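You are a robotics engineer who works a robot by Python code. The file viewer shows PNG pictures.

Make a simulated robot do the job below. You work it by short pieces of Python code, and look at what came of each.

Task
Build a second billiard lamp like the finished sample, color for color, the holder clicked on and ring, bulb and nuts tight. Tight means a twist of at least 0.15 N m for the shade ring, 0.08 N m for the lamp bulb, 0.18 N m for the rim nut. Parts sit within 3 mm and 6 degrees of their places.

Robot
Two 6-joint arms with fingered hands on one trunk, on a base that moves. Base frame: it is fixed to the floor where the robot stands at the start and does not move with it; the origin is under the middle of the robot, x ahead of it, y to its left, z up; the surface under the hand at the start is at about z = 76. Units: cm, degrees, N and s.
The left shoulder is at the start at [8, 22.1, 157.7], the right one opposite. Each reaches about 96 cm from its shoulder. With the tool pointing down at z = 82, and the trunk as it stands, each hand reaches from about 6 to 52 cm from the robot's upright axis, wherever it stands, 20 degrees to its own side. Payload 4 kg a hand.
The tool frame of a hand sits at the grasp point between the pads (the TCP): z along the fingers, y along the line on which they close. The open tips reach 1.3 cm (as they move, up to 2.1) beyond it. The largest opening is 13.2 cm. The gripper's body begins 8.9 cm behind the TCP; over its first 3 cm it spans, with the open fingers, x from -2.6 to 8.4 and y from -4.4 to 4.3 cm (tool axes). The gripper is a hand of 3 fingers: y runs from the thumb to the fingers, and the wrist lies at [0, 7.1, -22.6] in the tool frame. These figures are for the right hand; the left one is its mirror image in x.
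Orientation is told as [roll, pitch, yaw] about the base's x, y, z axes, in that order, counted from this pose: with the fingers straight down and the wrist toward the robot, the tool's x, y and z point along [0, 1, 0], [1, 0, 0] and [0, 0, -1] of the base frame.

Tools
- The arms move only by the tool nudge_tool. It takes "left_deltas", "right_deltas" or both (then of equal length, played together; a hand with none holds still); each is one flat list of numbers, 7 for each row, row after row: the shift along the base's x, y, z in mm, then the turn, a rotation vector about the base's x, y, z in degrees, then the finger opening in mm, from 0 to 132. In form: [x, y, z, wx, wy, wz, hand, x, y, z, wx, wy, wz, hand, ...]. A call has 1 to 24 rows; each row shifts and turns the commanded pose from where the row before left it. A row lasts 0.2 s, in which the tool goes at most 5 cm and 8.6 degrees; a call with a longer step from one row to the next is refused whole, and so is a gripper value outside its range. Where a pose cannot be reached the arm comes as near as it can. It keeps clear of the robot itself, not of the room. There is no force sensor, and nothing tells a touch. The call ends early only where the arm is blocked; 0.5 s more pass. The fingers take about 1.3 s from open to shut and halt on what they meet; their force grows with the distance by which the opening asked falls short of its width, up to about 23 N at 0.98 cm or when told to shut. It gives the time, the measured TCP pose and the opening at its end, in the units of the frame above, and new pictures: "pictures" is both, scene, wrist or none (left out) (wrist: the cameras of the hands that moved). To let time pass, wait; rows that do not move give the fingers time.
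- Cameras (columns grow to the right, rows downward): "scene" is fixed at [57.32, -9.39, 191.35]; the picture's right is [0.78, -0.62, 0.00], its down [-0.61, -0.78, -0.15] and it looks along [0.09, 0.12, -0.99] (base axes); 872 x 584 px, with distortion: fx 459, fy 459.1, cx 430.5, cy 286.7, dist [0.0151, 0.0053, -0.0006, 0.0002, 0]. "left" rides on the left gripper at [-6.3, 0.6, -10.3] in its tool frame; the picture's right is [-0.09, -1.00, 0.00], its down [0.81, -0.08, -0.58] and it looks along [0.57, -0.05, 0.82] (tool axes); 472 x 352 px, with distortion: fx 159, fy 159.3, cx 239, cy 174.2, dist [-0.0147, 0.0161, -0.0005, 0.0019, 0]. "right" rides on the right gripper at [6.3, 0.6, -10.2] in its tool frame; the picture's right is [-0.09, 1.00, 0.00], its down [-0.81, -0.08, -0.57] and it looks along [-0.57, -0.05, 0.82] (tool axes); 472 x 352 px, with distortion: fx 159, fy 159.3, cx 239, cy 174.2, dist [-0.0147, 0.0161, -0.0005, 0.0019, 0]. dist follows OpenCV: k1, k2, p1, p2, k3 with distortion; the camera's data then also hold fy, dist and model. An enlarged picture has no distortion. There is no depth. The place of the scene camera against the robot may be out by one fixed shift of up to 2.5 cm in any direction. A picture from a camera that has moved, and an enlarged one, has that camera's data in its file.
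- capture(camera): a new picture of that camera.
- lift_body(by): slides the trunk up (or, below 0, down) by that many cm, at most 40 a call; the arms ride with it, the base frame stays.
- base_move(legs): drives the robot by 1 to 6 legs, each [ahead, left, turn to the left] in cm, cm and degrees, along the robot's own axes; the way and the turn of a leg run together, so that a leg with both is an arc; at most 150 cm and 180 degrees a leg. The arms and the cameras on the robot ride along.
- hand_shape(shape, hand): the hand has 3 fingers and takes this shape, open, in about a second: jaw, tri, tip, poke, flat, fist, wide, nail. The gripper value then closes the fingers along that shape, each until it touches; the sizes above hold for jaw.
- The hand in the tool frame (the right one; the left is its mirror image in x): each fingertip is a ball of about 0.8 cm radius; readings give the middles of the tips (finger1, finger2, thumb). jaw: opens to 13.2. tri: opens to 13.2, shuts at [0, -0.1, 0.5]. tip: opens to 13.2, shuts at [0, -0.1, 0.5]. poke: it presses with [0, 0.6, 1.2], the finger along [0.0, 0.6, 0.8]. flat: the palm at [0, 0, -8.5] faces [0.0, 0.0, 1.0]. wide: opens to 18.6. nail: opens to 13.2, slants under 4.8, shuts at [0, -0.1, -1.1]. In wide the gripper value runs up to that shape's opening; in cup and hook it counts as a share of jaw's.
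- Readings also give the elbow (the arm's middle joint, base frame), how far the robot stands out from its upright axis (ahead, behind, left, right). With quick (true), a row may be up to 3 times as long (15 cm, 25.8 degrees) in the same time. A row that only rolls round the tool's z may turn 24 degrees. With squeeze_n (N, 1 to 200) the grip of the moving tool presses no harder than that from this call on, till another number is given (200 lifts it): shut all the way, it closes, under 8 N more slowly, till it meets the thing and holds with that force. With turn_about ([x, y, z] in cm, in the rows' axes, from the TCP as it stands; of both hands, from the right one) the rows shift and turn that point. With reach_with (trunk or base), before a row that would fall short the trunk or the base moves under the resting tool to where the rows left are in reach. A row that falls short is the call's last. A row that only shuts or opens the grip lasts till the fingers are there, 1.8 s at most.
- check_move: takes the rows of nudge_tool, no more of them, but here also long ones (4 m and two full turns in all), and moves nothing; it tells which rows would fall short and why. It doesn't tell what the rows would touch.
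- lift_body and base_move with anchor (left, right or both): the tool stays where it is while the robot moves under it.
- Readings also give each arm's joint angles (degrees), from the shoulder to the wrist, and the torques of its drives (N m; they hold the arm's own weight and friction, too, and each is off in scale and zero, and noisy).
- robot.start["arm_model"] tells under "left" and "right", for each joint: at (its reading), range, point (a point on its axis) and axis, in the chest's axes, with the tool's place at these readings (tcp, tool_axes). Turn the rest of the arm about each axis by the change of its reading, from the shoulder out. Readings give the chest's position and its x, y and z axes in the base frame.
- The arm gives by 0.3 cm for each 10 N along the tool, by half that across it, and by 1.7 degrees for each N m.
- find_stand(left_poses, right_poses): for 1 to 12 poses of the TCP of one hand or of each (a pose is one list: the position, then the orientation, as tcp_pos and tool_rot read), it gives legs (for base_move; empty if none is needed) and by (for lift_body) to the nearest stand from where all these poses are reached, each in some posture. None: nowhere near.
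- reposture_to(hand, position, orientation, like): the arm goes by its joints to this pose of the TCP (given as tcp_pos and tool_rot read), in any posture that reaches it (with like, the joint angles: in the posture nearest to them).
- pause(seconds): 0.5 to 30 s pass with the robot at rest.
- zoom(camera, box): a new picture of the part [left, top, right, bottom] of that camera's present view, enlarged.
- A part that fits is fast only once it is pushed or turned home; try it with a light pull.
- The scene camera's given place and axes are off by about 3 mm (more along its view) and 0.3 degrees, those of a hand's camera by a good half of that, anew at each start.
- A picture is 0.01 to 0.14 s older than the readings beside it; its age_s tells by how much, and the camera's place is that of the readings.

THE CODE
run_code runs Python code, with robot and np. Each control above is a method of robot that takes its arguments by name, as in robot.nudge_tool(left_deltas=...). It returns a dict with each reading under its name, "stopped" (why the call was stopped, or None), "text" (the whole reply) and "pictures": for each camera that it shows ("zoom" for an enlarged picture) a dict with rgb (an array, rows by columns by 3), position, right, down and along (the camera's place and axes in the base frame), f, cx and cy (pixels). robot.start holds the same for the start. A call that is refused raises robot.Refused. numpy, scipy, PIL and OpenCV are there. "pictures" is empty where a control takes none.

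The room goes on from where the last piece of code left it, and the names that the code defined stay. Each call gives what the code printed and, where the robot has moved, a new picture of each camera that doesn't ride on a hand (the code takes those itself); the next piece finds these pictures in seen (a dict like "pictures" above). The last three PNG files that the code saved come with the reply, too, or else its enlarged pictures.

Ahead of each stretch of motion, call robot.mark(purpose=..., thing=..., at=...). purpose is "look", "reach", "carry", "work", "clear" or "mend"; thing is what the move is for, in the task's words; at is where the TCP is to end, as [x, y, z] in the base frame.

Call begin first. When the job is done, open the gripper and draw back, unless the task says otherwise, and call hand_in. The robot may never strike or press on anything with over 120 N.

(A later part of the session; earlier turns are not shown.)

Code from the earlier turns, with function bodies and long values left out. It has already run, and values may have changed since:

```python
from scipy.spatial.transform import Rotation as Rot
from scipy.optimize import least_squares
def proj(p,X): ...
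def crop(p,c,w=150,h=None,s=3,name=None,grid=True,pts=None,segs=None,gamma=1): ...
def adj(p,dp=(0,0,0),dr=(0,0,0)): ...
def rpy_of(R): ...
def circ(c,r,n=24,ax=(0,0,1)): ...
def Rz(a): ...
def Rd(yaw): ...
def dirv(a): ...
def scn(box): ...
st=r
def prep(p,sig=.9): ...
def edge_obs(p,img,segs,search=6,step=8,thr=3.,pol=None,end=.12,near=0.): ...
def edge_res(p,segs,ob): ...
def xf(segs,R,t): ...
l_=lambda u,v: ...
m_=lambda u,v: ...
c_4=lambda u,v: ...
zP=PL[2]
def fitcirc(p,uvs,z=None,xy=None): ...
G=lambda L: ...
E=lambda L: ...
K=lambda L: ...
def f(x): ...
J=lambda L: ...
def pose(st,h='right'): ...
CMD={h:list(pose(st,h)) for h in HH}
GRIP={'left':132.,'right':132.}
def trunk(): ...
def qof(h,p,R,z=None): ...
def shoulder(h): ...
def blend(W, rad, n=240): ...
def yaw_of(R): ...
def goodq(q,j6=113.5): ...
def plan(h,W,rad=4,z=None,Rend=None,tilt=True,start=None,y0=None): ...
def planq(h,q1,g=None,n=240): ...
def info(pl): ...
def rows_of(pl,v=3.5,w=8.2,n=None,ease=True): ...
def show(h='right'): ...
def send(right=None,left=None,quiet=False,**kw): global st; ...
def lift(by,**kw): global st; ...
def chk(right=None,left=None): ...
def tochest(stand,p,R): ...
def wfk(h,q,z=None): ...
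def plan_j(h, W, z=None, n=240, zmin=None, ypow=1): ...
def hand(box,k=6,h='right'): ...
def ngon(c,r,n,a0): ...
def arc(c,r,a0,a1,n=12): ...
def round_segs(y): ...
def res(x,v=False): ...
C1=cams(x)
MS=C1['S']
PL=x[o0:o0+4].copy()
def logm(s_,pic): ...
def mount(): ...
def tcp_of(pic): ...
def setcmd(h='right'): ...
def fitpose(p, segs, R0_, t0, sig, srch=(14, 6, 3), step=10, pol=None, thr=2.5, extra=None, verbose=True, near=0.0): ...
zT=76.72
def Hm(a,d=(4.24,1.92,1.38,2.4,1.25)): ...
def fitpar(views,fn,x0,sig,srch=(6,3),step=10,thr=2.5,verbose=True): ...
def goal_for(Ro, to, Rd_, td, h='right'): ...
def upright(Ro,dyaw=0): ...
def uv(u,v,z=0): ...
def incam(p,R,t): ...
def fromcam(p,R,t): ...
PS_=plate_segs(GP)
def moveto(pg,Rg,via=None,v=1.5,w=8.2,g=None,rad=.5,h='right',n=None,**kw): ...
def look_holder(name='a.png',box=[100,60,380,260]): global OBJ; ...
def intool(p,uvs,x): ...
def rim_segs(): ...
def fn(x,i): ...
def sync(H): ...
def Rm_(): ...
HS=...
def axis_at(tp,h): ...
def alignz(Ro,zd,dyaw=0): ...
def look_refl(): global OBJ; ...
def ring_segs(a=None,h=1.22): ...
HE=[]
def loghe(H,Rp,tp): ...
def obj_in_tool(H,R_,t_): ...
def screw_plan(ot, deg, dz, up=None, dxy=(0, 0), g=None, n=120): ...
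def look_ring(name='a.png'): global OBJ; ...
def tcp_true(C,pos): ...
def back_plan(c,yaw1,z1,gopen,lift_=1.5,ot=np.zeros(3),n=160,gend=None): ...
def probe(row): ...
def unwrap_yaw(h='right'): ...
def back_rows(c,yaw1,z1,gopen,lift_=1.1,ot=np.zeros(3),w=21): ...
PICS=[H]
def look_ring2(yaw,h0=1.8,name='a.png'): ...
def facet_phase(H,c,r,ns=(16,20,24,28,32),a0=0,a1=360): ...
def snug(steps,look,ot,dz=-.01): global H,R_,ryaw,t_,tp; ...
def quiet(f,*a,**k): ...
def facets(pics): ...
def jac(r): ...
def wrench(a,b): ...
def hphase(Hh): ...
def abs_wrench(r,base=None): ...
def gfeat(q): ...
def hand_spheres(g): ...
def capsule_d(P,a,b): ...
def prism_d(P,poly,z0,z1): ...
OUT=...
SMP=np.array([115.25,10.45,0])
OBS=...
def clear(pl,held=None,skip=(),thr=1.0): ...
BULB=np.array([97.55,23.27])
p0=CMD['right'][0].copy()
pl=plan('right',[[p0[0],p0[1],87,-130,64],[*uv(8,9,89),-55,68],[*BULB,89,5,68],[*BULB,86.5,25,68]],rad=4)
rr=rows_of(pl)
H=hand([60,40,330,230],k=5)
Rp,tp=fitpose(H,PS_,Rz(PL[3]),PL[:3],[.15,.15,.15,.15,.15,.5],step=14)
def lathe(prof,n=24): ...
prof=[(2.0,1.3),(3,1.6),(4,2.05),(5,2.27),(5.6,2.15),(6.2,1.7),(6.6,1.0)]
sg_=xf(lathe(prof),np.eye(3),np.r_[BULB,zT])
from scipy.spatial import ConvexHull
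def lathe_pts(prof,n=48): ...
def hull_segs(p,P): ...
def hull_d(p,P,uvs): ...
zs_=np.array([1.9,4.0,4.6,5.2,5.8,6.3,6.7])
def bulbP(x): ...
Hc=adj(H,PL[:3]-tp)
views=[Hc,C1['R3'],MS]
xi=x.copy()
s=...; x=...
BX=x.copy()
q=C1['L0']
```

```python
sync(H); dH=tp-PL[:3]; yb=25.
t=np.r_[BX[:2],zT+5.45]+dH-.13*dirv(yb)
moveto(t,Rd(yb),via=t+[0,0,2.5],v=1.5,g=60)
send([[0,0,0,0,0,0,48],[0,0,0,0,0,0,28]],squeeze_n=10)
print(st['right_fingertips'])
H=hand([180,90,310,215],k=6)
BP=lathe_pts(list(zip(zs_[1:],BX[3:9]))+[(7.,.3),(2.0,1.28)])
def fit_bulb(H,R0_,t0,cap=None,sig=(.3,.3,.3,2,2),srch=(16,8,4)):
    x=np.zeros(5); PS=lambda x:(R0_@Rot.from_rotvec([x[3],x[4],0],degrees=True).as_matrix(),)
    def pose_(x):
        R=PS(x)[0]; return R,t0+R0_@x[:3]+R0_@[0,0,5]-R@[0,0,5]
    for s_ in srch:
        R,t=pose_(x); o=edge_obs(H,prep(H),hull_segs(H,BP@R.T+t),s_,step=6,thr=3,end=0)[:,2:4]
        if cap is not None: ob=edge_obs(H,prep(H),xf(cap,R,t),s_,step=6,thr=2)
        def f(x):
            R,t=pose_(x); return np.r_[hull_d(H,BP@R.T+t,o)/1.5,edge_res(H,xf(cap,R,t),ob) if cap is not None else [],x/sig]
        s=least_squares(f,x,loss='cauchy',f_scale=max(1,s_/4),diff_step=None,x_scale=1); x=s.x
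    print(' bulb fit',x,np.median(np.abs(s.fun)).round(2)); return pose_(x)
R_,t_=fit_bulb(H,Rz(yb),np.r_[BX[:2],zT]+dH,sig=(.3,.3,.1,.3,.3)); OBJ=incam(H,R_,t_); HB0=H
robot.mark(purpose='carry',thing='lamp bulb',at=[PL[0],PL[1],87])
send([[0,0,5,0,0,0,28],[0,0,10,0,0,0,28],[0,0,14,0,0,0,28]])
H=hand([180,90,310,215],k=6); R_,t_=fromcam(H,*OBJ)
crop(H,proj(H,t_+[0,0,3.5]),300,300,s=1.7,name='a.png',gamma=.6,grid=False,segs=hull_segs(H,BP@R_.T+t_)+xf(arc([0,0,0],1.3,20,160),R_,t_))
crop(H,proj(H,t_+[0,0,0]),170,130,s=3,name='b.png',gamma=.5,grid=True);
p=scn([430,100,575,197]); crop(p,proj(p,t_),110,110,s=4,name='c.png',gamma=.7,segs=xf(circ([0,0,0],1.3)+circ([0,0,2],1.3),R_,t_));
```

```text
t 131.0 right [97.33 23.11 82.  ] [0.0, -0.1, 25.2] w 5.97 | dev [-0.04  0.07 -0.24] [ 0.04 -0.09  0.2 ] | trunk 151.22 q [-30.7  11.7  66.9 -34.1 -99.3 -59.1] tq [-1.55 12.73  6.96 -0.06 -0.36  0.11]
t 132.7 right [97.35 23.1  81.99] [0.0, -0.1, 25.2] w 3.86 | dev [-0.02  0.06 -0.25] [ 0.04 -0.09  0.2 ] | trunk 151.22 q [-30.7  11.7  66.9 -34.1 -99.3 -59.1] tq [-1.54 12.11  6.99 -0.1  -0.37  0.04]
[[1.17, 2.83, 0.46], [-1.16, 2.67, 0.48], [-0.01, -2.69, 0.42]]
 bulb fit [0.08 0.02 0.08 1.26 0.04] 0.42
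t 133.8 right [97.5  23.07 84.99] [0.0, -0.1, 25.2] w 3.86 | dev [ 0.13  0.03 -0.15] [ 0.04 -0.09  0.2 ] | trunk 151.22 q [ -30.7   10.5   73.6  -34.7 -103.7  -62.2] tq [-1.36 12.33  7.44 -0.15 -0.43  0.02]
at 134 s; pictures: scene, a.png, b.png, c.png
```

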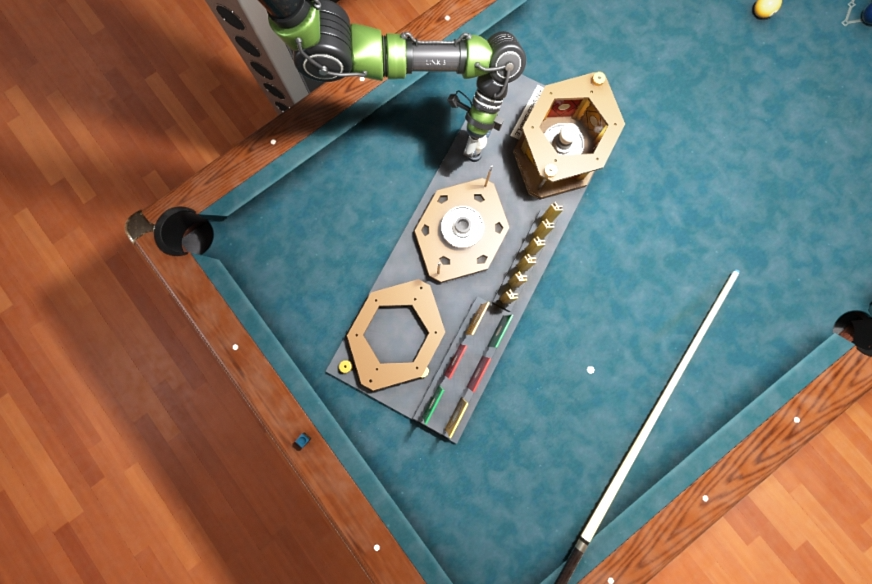

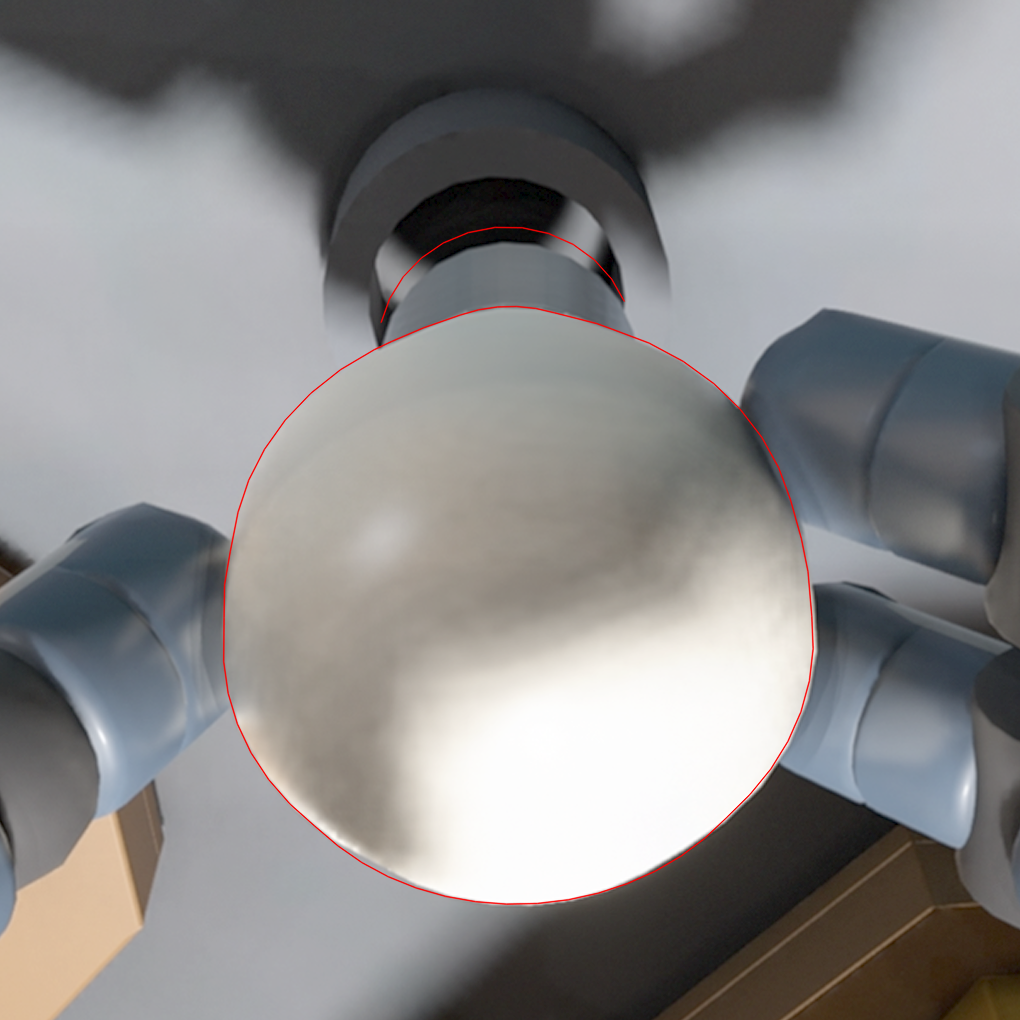

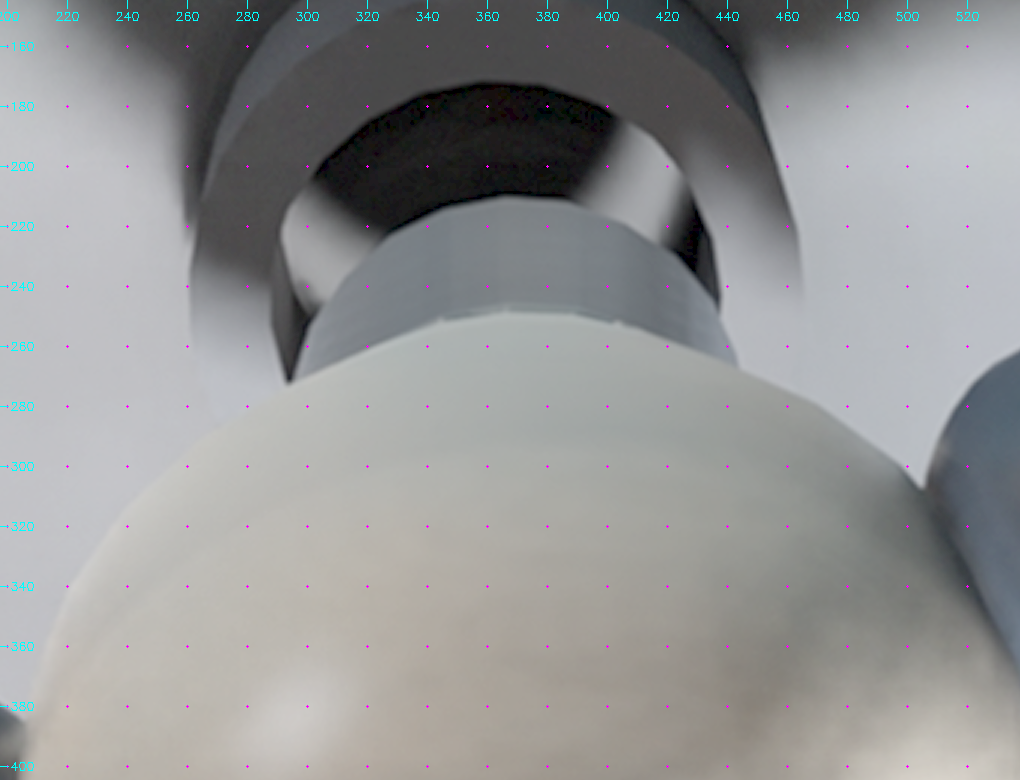

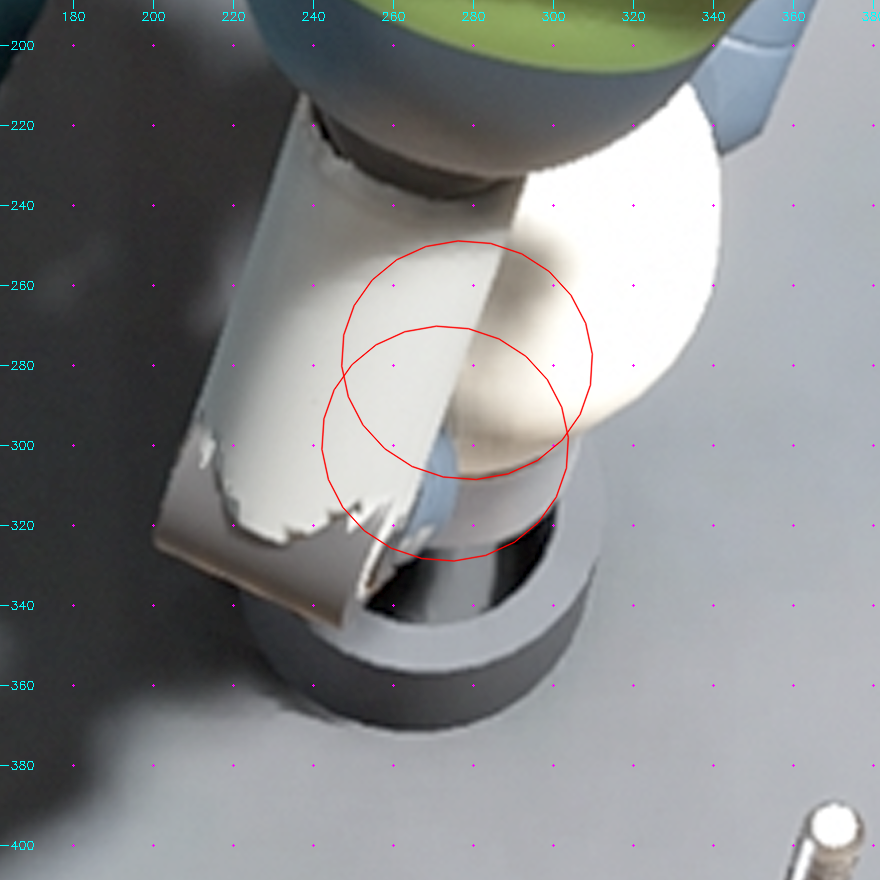

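```python
CAP=arc([0,0,.4],1.29,35,145,10)
R_,t_=fit_bulb(H,R_,t_,cap=CAP,sig=(.2,.2,.1,1.5,1.5),srch=(8,4)); OBJ=incam(H,R_,t_); print(np.degrees(R_[:2,2]),obj_in_tool(H,R_,t_)[1])
del OBS['bulb']
sync(H); p0=CMD['right'][0].copy()
pg,Rg=goal_for(R_,t_,upright(R_,72),PL[:3]+[0,0,4.9]); print(pg,rpy_of(Rg))
pl=plan('right',[[p0[0]-1,p0[1],90.5,32,28],[*uv(7,9,91),60,28],[pg[0],pg[1],91,92,28],[*pg,97,28]],rad=[0,3,5,1.5,0],Rend=Rg); info(pl)
held=np.array([[0,0,.4,2.3],[0,0,4.2,1.4]]); clear(pl,held)
send(rows_of(pl,v=3))
def look_bulb(name='a.png',fitb=True):
    global OBJ
    H=hand([60,20,420,250],k=4); Rp,tp=fitpose(H,PS_,Rz(PL[3]),PL[:3],[.15,.15,.15,.15,.15,.5],step=14,verbose=False); loghe(H,Rp,tp)
    H=hand([180,90,310,215],k=6); PICS.append(H)
    R_,t_=fromcam(H,*OBJ); vis=t_[2]-tp[2]>3.9
    R_,t_=fit_bulb(H,R_,t_,cap=CAP if vis else None,sig=(.2,.2,.2,1.5,1.5),srch=(10,4)); OBJ=incam(H,R_,t_)
    print('bulb rel',t_-tp,'globe',(t_+R_[:,2]*5-tp),'lean',np.degrees(R_[:2,2]))
    crop(H,proj(H,t_+[0,0,3]),300,300,s=1.7,name=name,gamma=.6,grid=False,segs=hull_segs(H,BP@R_.T+t_)+xf(CAP,R_,t_)+xf(HS[:64],np.eye(3),tp-[0,0,.03]))
    return H,tp,R_,t_
H,tp,R_,t_=look_bulb()
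```

```text
bulb fit [ 0.01  0.    0.01 -0.09 -0.23] 0.37
[ 0.31 -1.09] [0.06 0.18 5.32]
[82.22  9.27 89.12] [-1.24  0.02 97.34]
right out of reach 0 tilt 0 qmin [ -31.   -8.   74.  -40. -107. -163.] qmax [  3.  11. 105. -10. -55. -62.] jump 0.6
clear {'holder': (-0.04, 0.99, 'held')}
t 136.7 right [81.91  9.2  89.19] [-1.2, 0.0, 97.2] w 3.86 | dev [-0.31 -0.07  0.07] [ 0.02  0.04 -0.14] | trunk 151.25 q [   3.9   -1.1   94.5   -9.5  -54.3 -163.2] tq [-1.19  8.76  7.96  0.21  0.56  0.08]
 bulb fit [ 0.   -0.01 -0.01 -0.36 -0.31] 0.48
bulb rel [-0.26  0.02  5.05] globe [-0.29 -0.03 10.05] lean [-0.36 -0.6 ]
at 137 s; pictures: scene, a.png
```

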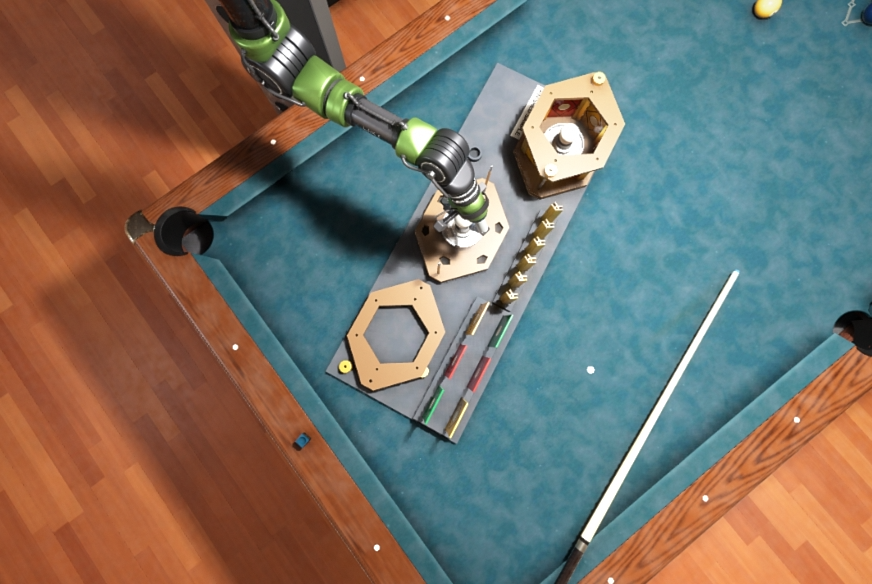

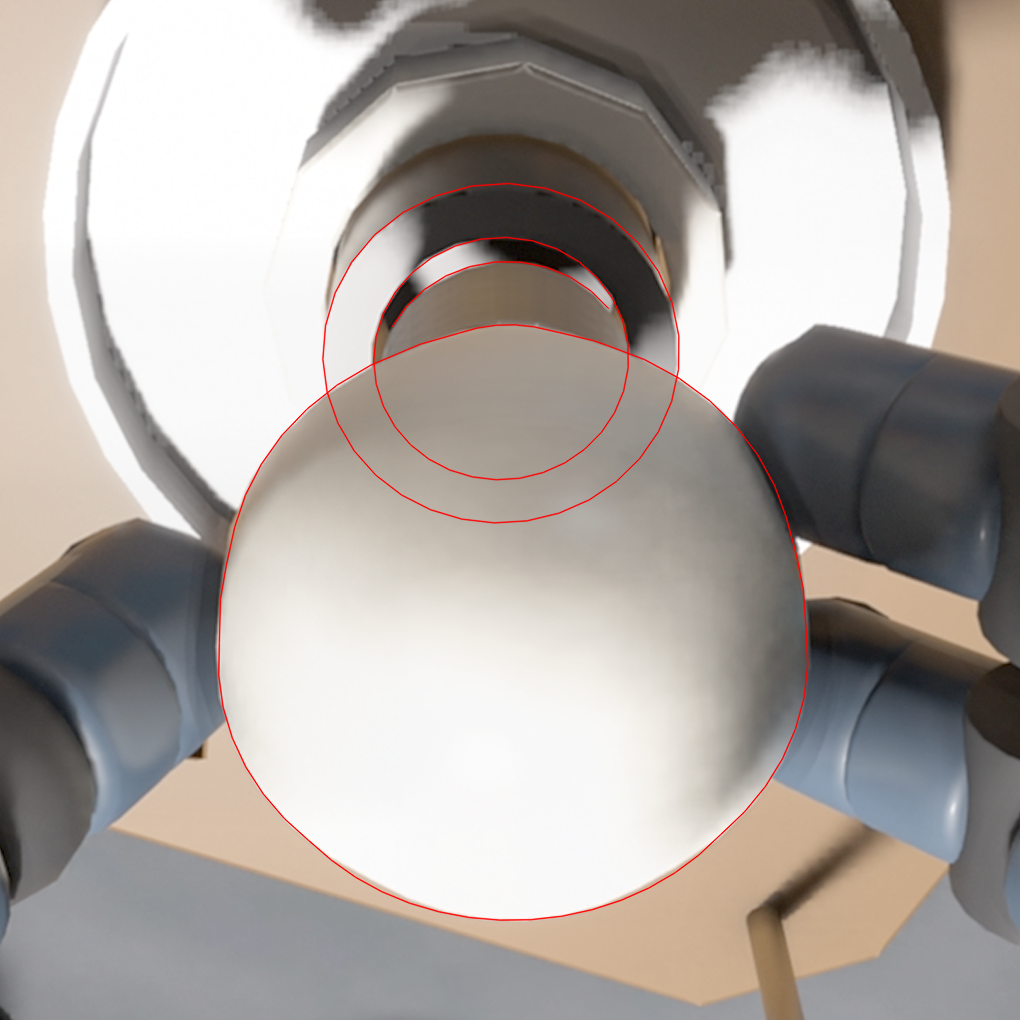

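```python
pg,Rg=goal_for(R_,t_,upright(R_),tp+[0,0,3.4])
moveto(pg,Rg,via=pg+[0,0,1.3],v=.45,rad=.2)
H,tp,R_,t_=look_bulb(); g=GRIP['right']
for k in range(4):
    h0=t_[2]-tp[2]; hc=HE[-1][1][2]
    send([[0,0,-2.2,0,0,0,g],[0,0,-1.8,0,0,0,g]])
    H,tp,R_,t_=look_bulb(); print('camera sank %.2f'%(hc-HE[-1][1][2]))
    if hc-HE[-1][1][2]<.28: break
```

```text
t 138.2 right [82.31  9.35 87.47] [-0.8, 0.3, 97.3] w 3.86 | dev [-0.2   0.05 -0.  ] [ 0.27  0.04 -0.04] | trunk 151.25 q [   3.2   -1.    91.6  -10.9  -51.4 -161.6] tq [-1.65  8.76  7.17  0.08  0.08  0.02]
 bulb fit [-0.02 -0.01  0.04  1.42  0.74] 0.47
bulb rel [-0.11 -0.03  3.37] globe [0.   0.04 8.37] lean [1.32 0.87]
t 139.2 right [82.33  9.09 87.44] [-0.8, 0.3, 97.3] w 3.86 | dev [-0.18 -0.21  0.37] [ 0.27  0.04 -0.04] | trunk 151.16 q [   3.2   -0.8   90.9  -11.   -51.  -161.5] tq [-1.69  7.2   5.89  0.35  0.2   0.08]
 bulb fit [ 0.04  0.03  0.17  0.12 -0.4 ] 0.56
bulb rel [-0.12 -0.01  3.37] globe [0.01 0.03 8.37] lean [1.51 0.47]
camera sank 0.18
at 139 s; pictures: scene, a.png
```

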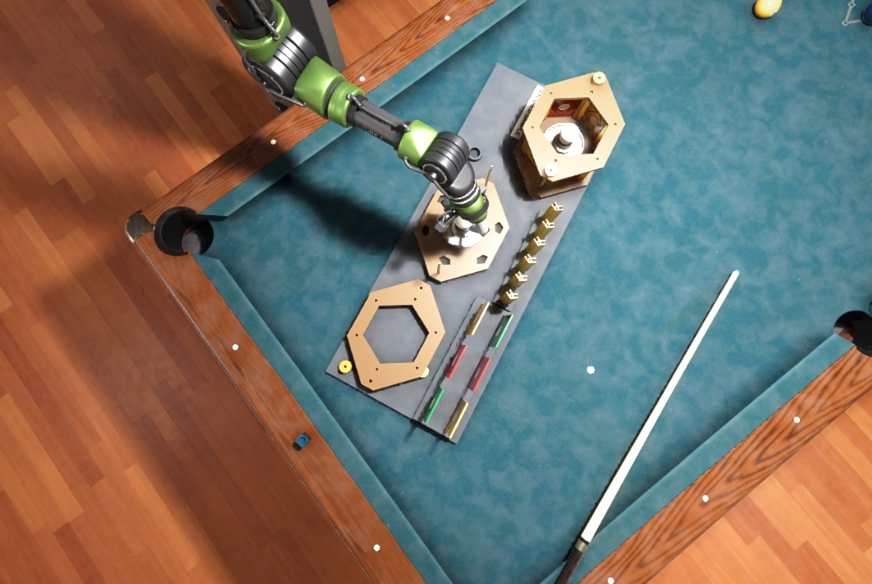

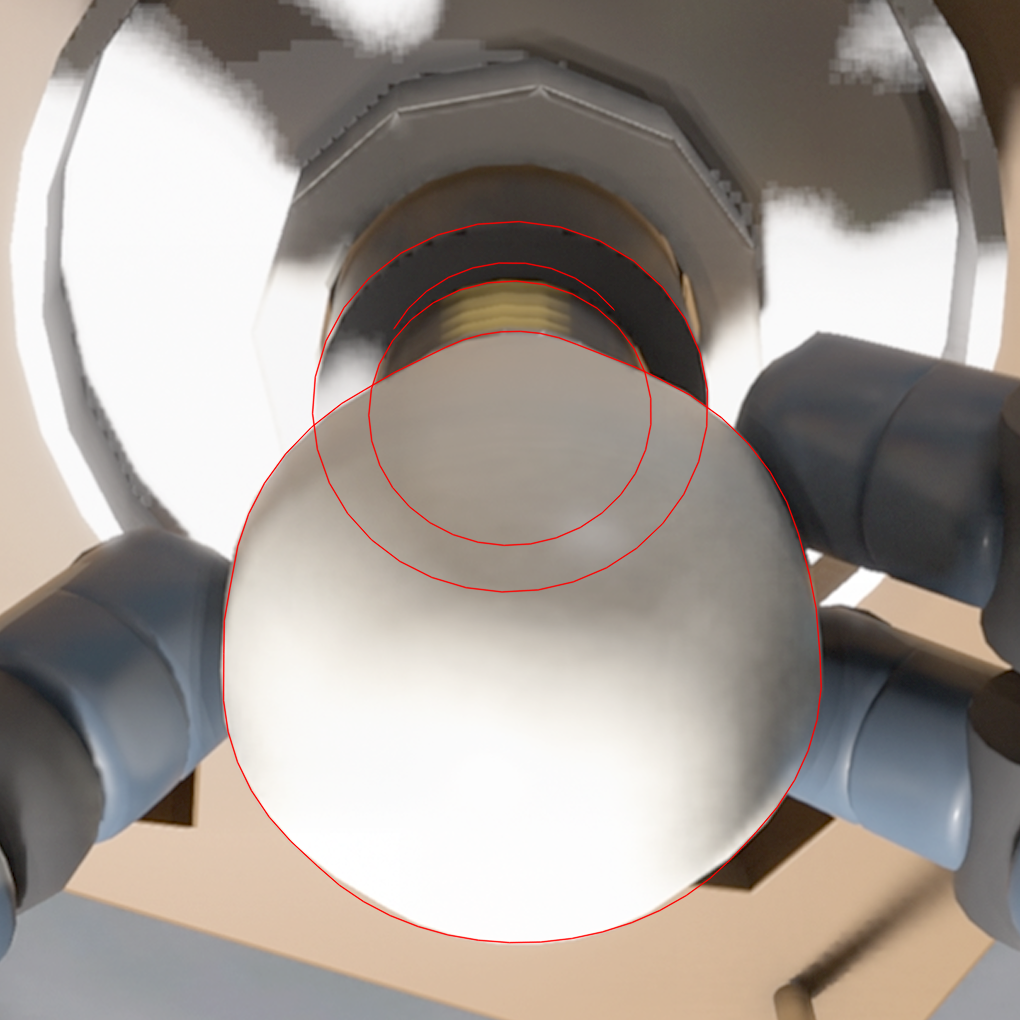

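```python
Ro,ot=obj_in_tool(H,R_,t_+R_[:,2]*5); print(ot)
for z in(151.2,154,155,156,157): 
    pl=screw_plan(ot,-335,-.3); pl['z']=z; info(pl)
pl=screw_plan(ot,-335,-.3); chk(rows_of(pl,w=15))
pl=screw_plan(ot,-130,-.1); info(pl); chk(rows_of(pl,w=15))
for h_s in(2.1,2.8):
    pass
c=np.r_[SMP[:2],zP]
crop(MS,(1610,500),80,90,s=5,name='a.png',gamma=2,grid=False,segs=hull_segs(MS,BP+c+[0,0,2.2])+hull_segs(MS,BP+c+[0,0,2.8])+circ(c+[0,0,4.2],1.907));
```

```text
[-0.05  0.21  0.13]
right out of reach 0 tilt 0 qmin [  -5.   -1.   59.  -40. -122. -161.] qmax [ 13.  23.  91.  40. -51. 161.] jump 4.2
right out of reach 0 tilt 0 qmin [  -5.   -0.   52.  -41. -116. -159.] qmax [ 13.  25.  86.  41. -46. 159.] jump 4.4
right out of reach 0 tilt 0 qmin [  -5.   -0.   48.  -41. -114. -159.] qmax [ 13.  25.  84.  41. -45. 159.] jump 4.6
right out of reach 0 tilt 0 qmin [  -5.    0.   45.  -41. -112. -158.] qmax [ 13.  27.  81.  41. -43. 158.] jump 4.7
right out of reach 0 tilt 0 qmin [  -5.    1.   41.  -41. -109. -158.] qmax [ 13.  28.  79.  42. -41. 157.] jump 4.8
right hand would fall short: row 10, 11, 12, 13, 14, 15, 16, 17, 18, 19, 20, 21 (row 10: joint 5 at its end (1 is at the shoulder); short by 0.2 cm and 14.0 degrees; another posture of the arm reaches the last pose; with reach_with the robot looks for a place from which the rows are in reach)
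right out of reach 0 tilt 0 qmin [  -5.   -1.   64.  -40. -117. -161.] qmax [  2.  20.  91. -11. -51. -36.] jump 1.6
right hand would fall short: row 10 (row 10: joint 5 at its end (1 is at the shoulder); short by 0.1 cm and 5.0 degrees; the last pose is in reach with the trunk moved by 5.0 cm; with reach_with the robot looks for a place from which the rows are in reach)
at 139 s; pictures: scene, a.png
```

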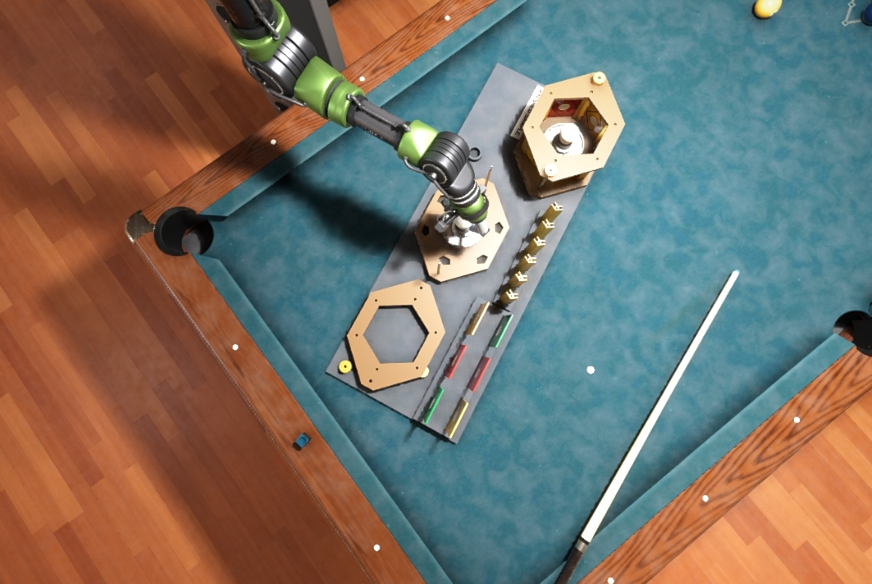

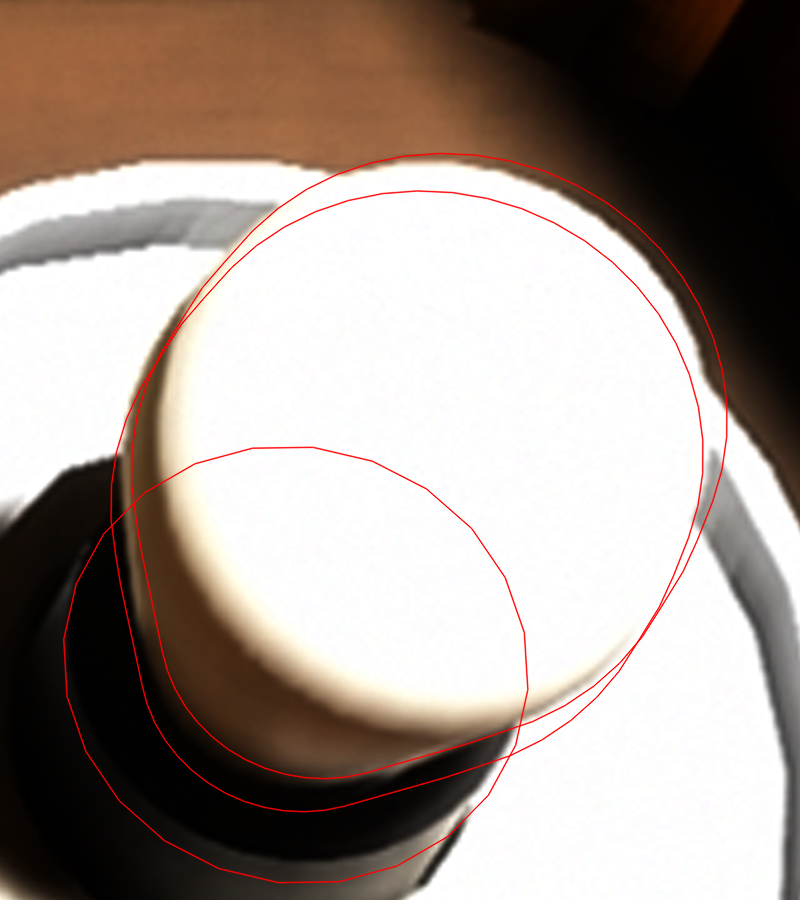

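```python
robot.mark(purpose='work',thing='lamp bulb',at=list(CMD['right'][0]))
lift(4.5,anchor='right')
H,tp,R_,t_=look_bulb(); print(tcp_true(*HE[-1][:2])[0],tcp_true(*HE[-2][:2])[0],CMD['right'][0])
```

```text
t 140.6 right [82.26  9.25 87.24] [-0.8, 0.2, 97.3] w 3.8 | dev [-0.25 -0.05  0.17] [ 0.37  0.05 -0.04] | trunk 155.64 q [   3.3    0.4   81.9  -12.4  -43.4 -159.5] tq [-1.44  6.85  6.42  0.17 -0.01  0.01]
 bulb fit [-0.05  0.01  0.16 -0.13 -0.49] 0.54
bulb rel [-0.13  0.01  3.37] globe [-0.01  0.    8.37] lean [ 1.4  -0.08]
[82.22  9.31 87.24] [82.23  9.3  87.4 ] [82.51  9.3  87.07]
at 141 s; pictures: scene, a.png
```

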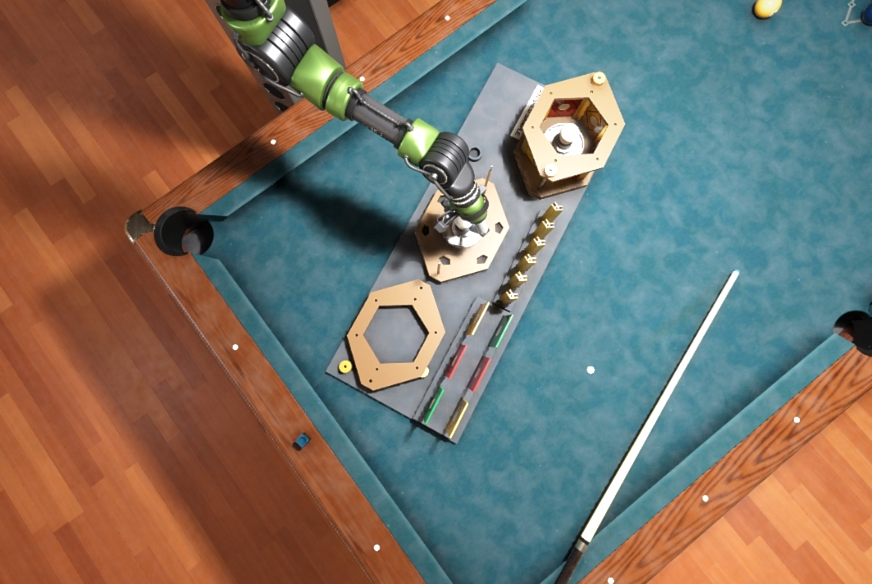

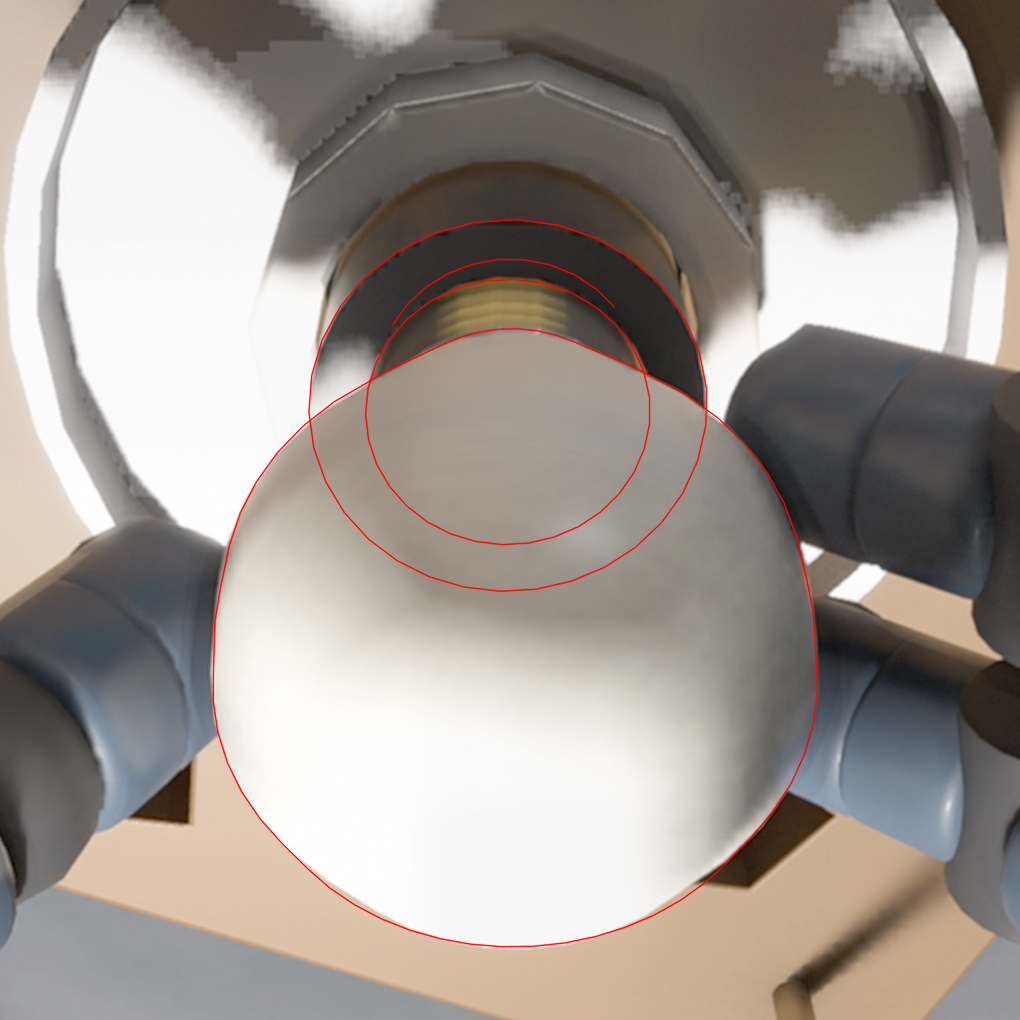

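```python
Ro,ot=obj_in_tool(H,R_,t_+R_[:,2]*5); print(ot)
pl=screw_plan(ot,-335,-.12); send(rows_of(pl,w=15.5))
H,tp,R_,t_=look_bulb(); print(tcp_true(*HE[-1][:2])[0],st['right_fingertips'])
```

```text
[-0.05  0.16 -0.03]
t 145.6 right [82.4   9.13 86.94] [-0.9, 0.4, 122.1] w 3.72 | dev [-0.18 -0.18 -0.01] [ 0.2   0.01 -0.24] | trunk 155.64 q [  7.9   0.6  81.1  15.7 -43.3 157.2] tq [-1.43  9.78  8.91  0.36  0.66  0.08]
 bulb fit [-0.02 -0.01  0.01 -0.14  0.44] 0.45
bulb rel [-0.07 -0.1   3.04] globe [ 0.01 -0.01  8.04] lean [0.86 1.02]
[82.29  9.29 86.9 ] [[1.26, 2.57, 0.48], [-1.19, 2.58, 0.49], [-0.01, -2.57, 0.33]]
at 146 s; pictures: scene, a.png
```

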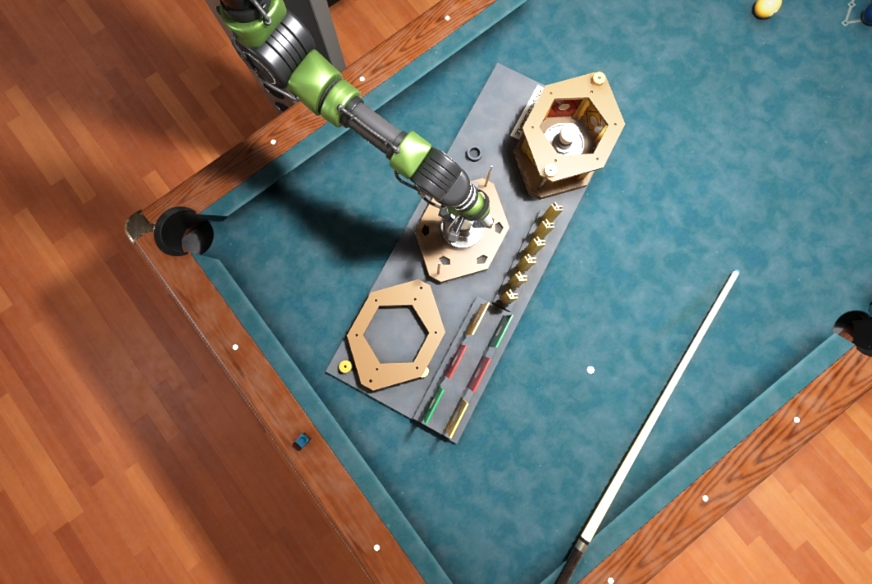

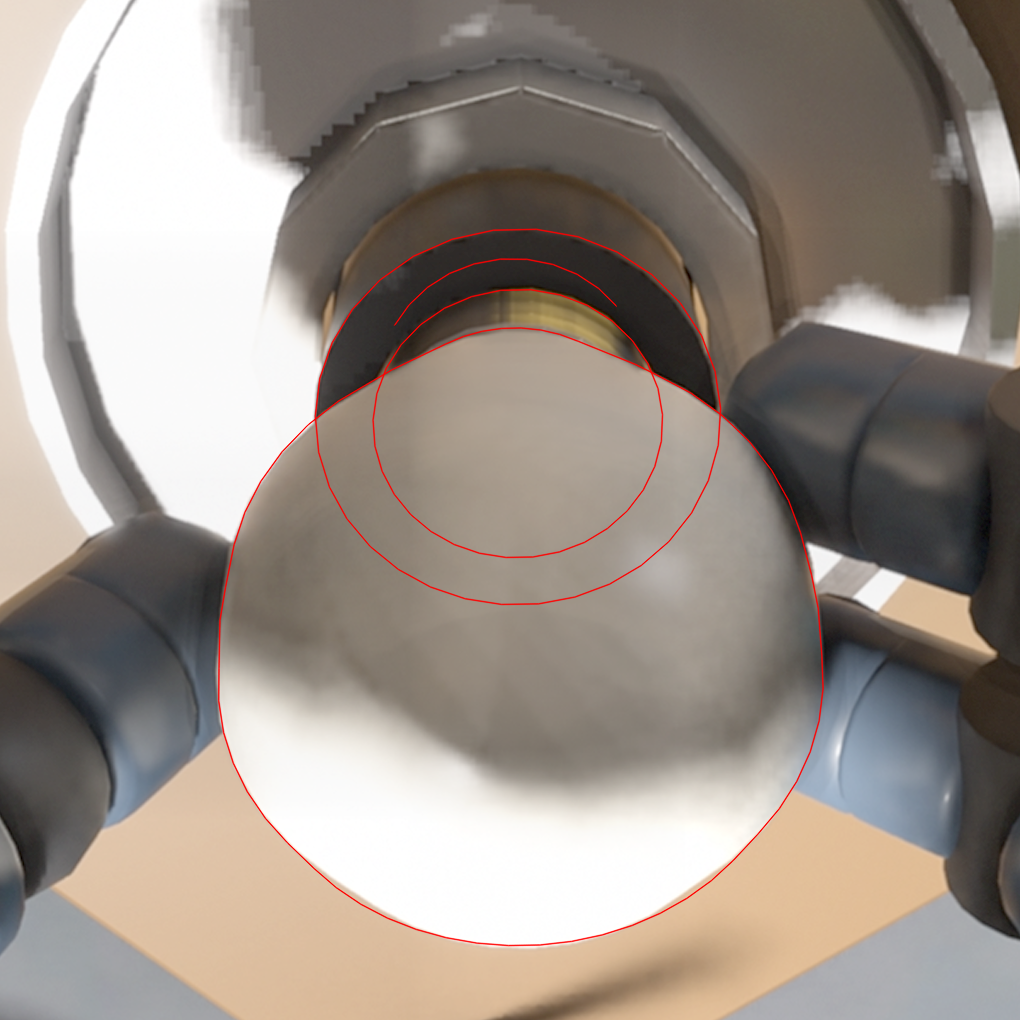

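```python
def ring_phase(H,tp,guess=None):
    cd=np.degrees(np.arctan2(*(H['position']-tp)[[1,0]])); best=None
    for a in np.arange(0,30,2.):
        S=[s for s in ngon(tp+[0,0,2.54],2.72,12,a)+ngon(tp+[0,0,1.32],2.72,12,a) if abs((np.degrees(np.arctan2(*((s[0]+s[1])/2-tp)[[1,0]]))-cd+180)%360-180)<62]
        ob=edge_obs(H,prep(H),S,7,step=6,thr=2); e=edge_res(H,S,ob); i=ob[:,0].astype(int)
        # judge by straightness, allowing a common offset per loop
        A=np.c_[ob[:,4:6],np.array([S[k][0][2]>tp[2]+2 for k in i])*1.,np.ones(len(i))]
        r=e-A@least_squares(lambda c:e-A@c,np.zeros(4),loss='cauchy').x; sc=np.sum(np.exp(-r**2/1.))
        if best is None or sc>best[0]: best=(sc,a)
    return best[1]
print('ring phase',ring_phase(PICS[-2],PL[:3]+[0,0,.05]),ring_phase(H,tp))
CB=PL[:2]+np.array([.25,.03]); otb=np.array([-.05,.15,0])
def bulb_regrip(z,sq=12):
    rr=back_rows(CB,97,z,58,lift_=.1,ot=otb)
    send(np.r_[rr,[[0,0,0,0,0,0,47],[0,0,0,0,0,0,28]]],squeeze_n=sq,quiet=True)
bulb_regrip(zP+3.04+5.75)
pl=screw_plan(otb,-335,-.335); send(rows_of(pl,w=15.5))
def relook_bulb(h,name='a.png'):
    global OBJ
    H=hand([60,20,420,250],k=4); Rp,tp=fitpose(H,PS_,Rz(PL[3]),PL[:3],[.15,.15,.15,.15,.15,.5],step=14,verbose=False); loghe(H,Rp,tp)
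    H=hand([180,90,310,215],k=6); PICS.append(H)
    R_,t_=fit_bulb(H,np.eye(3),tp+[0,0,h],sig=(.1,.1,.3,.5,.5),srch=(14,8,4))
    C,pos,pr_,Rr_,pc_,Rc_=HE[-1]; p_,R2=tcp_true(C,pos)
    print('globe',(t_+R_[:,2]*5-tp),'ring phase',ring_phase(H,tp),'tcp',p_,'give',(p_-pc_),Rot.from_matrix(R2@Rc_.T).as_rotvec(degrees=True))
    crop(H,proj(H,t_+[0,0,3]),300,300,s=1.7,name=name,gamma=.6,grid=False,segs=hull_segs(H,BP@R_.T+t_)+xf(HS[:64],np.eye(3),tp-[0,0,.03]))
    return H,tp,R_,t_
H,tp,R_,t_=relook_bulb(2.7)
```

```text
ring phase 26.0 26.0
t 156.9 right [82.24  9.22 87.31] [0.1, -0.1, 122.0] w 3.79 | dev [-0.3  -0.11 -0.09] [0.03 0.14 0.  ] | trunk 155.71 q [  7.4   0.6  82.   13.5 -44.3 158.9] tq [-1.95  9.09  7.48  0.46  0.66  0.12]
 bulb fit [ 0.05  0.08  0.   -2.25  1.89] 0.42
globe [0.05 0.08 7.7 ] ring phase 26.0 tcp [82.2   9.33 87.38] give [-0.34 -0.   -0.02] [0.09 0.07 0.03]
at 157 s; pictures: scene, a.png
```

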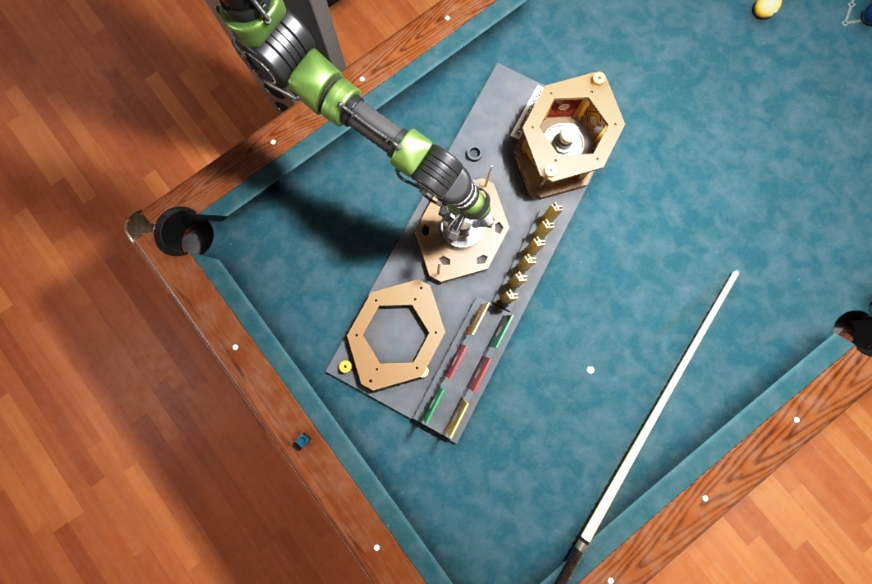

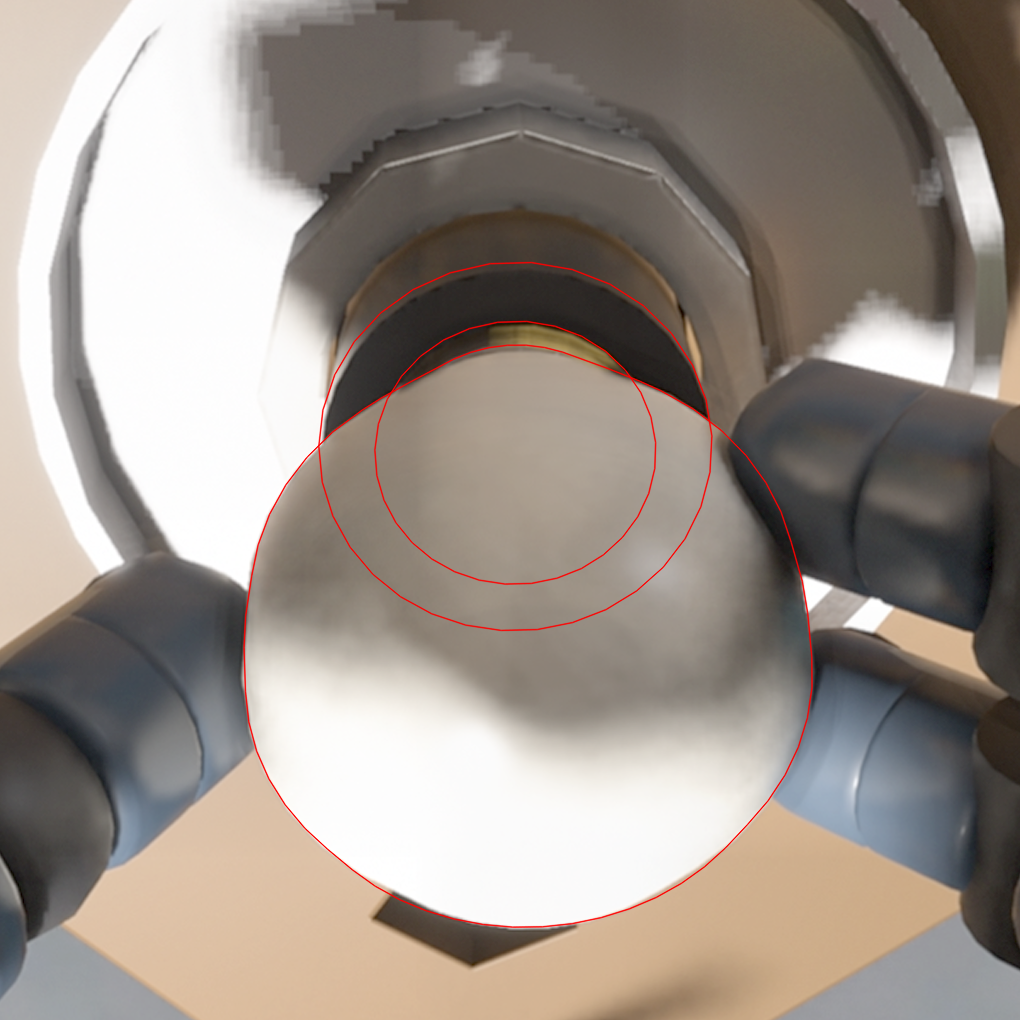

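```python
CB=PL[:2]+np.array([.3,.02])
bulb_regrip(zP+2.70+6.0,sq=20)
pl=screw_plan(otb,-240,-.24-.25); send(rows_of(pl,w=15.5))
H,tp,R_,t_=relook_bulb(2.46)
```

```text
t 166.9 right [82.41  9.44 87.28] [-0.6, -0.2, -143.0] w 3.7 | dev [-0.29 -0.09  0.13] [ 0.36  0.52 -0.  ] | trunk 155.71 q [ 12.8  16.5  61.4  35.5 -96.3  63.2] tq [-1.01 10.1   5.34  0.31 -0.2   0.21]
 bulb fit [-0.09  0.06 -0.08 -0.09 -3.61] 0.45
globe [-0.09  0.06  7.38] ring phase 24.0 tcp [82.39  9.53 87.24] give [-0.32  0.    0.09] [0.34 0.64 0.09]
at 167 s; pictures: scene, a.png
```

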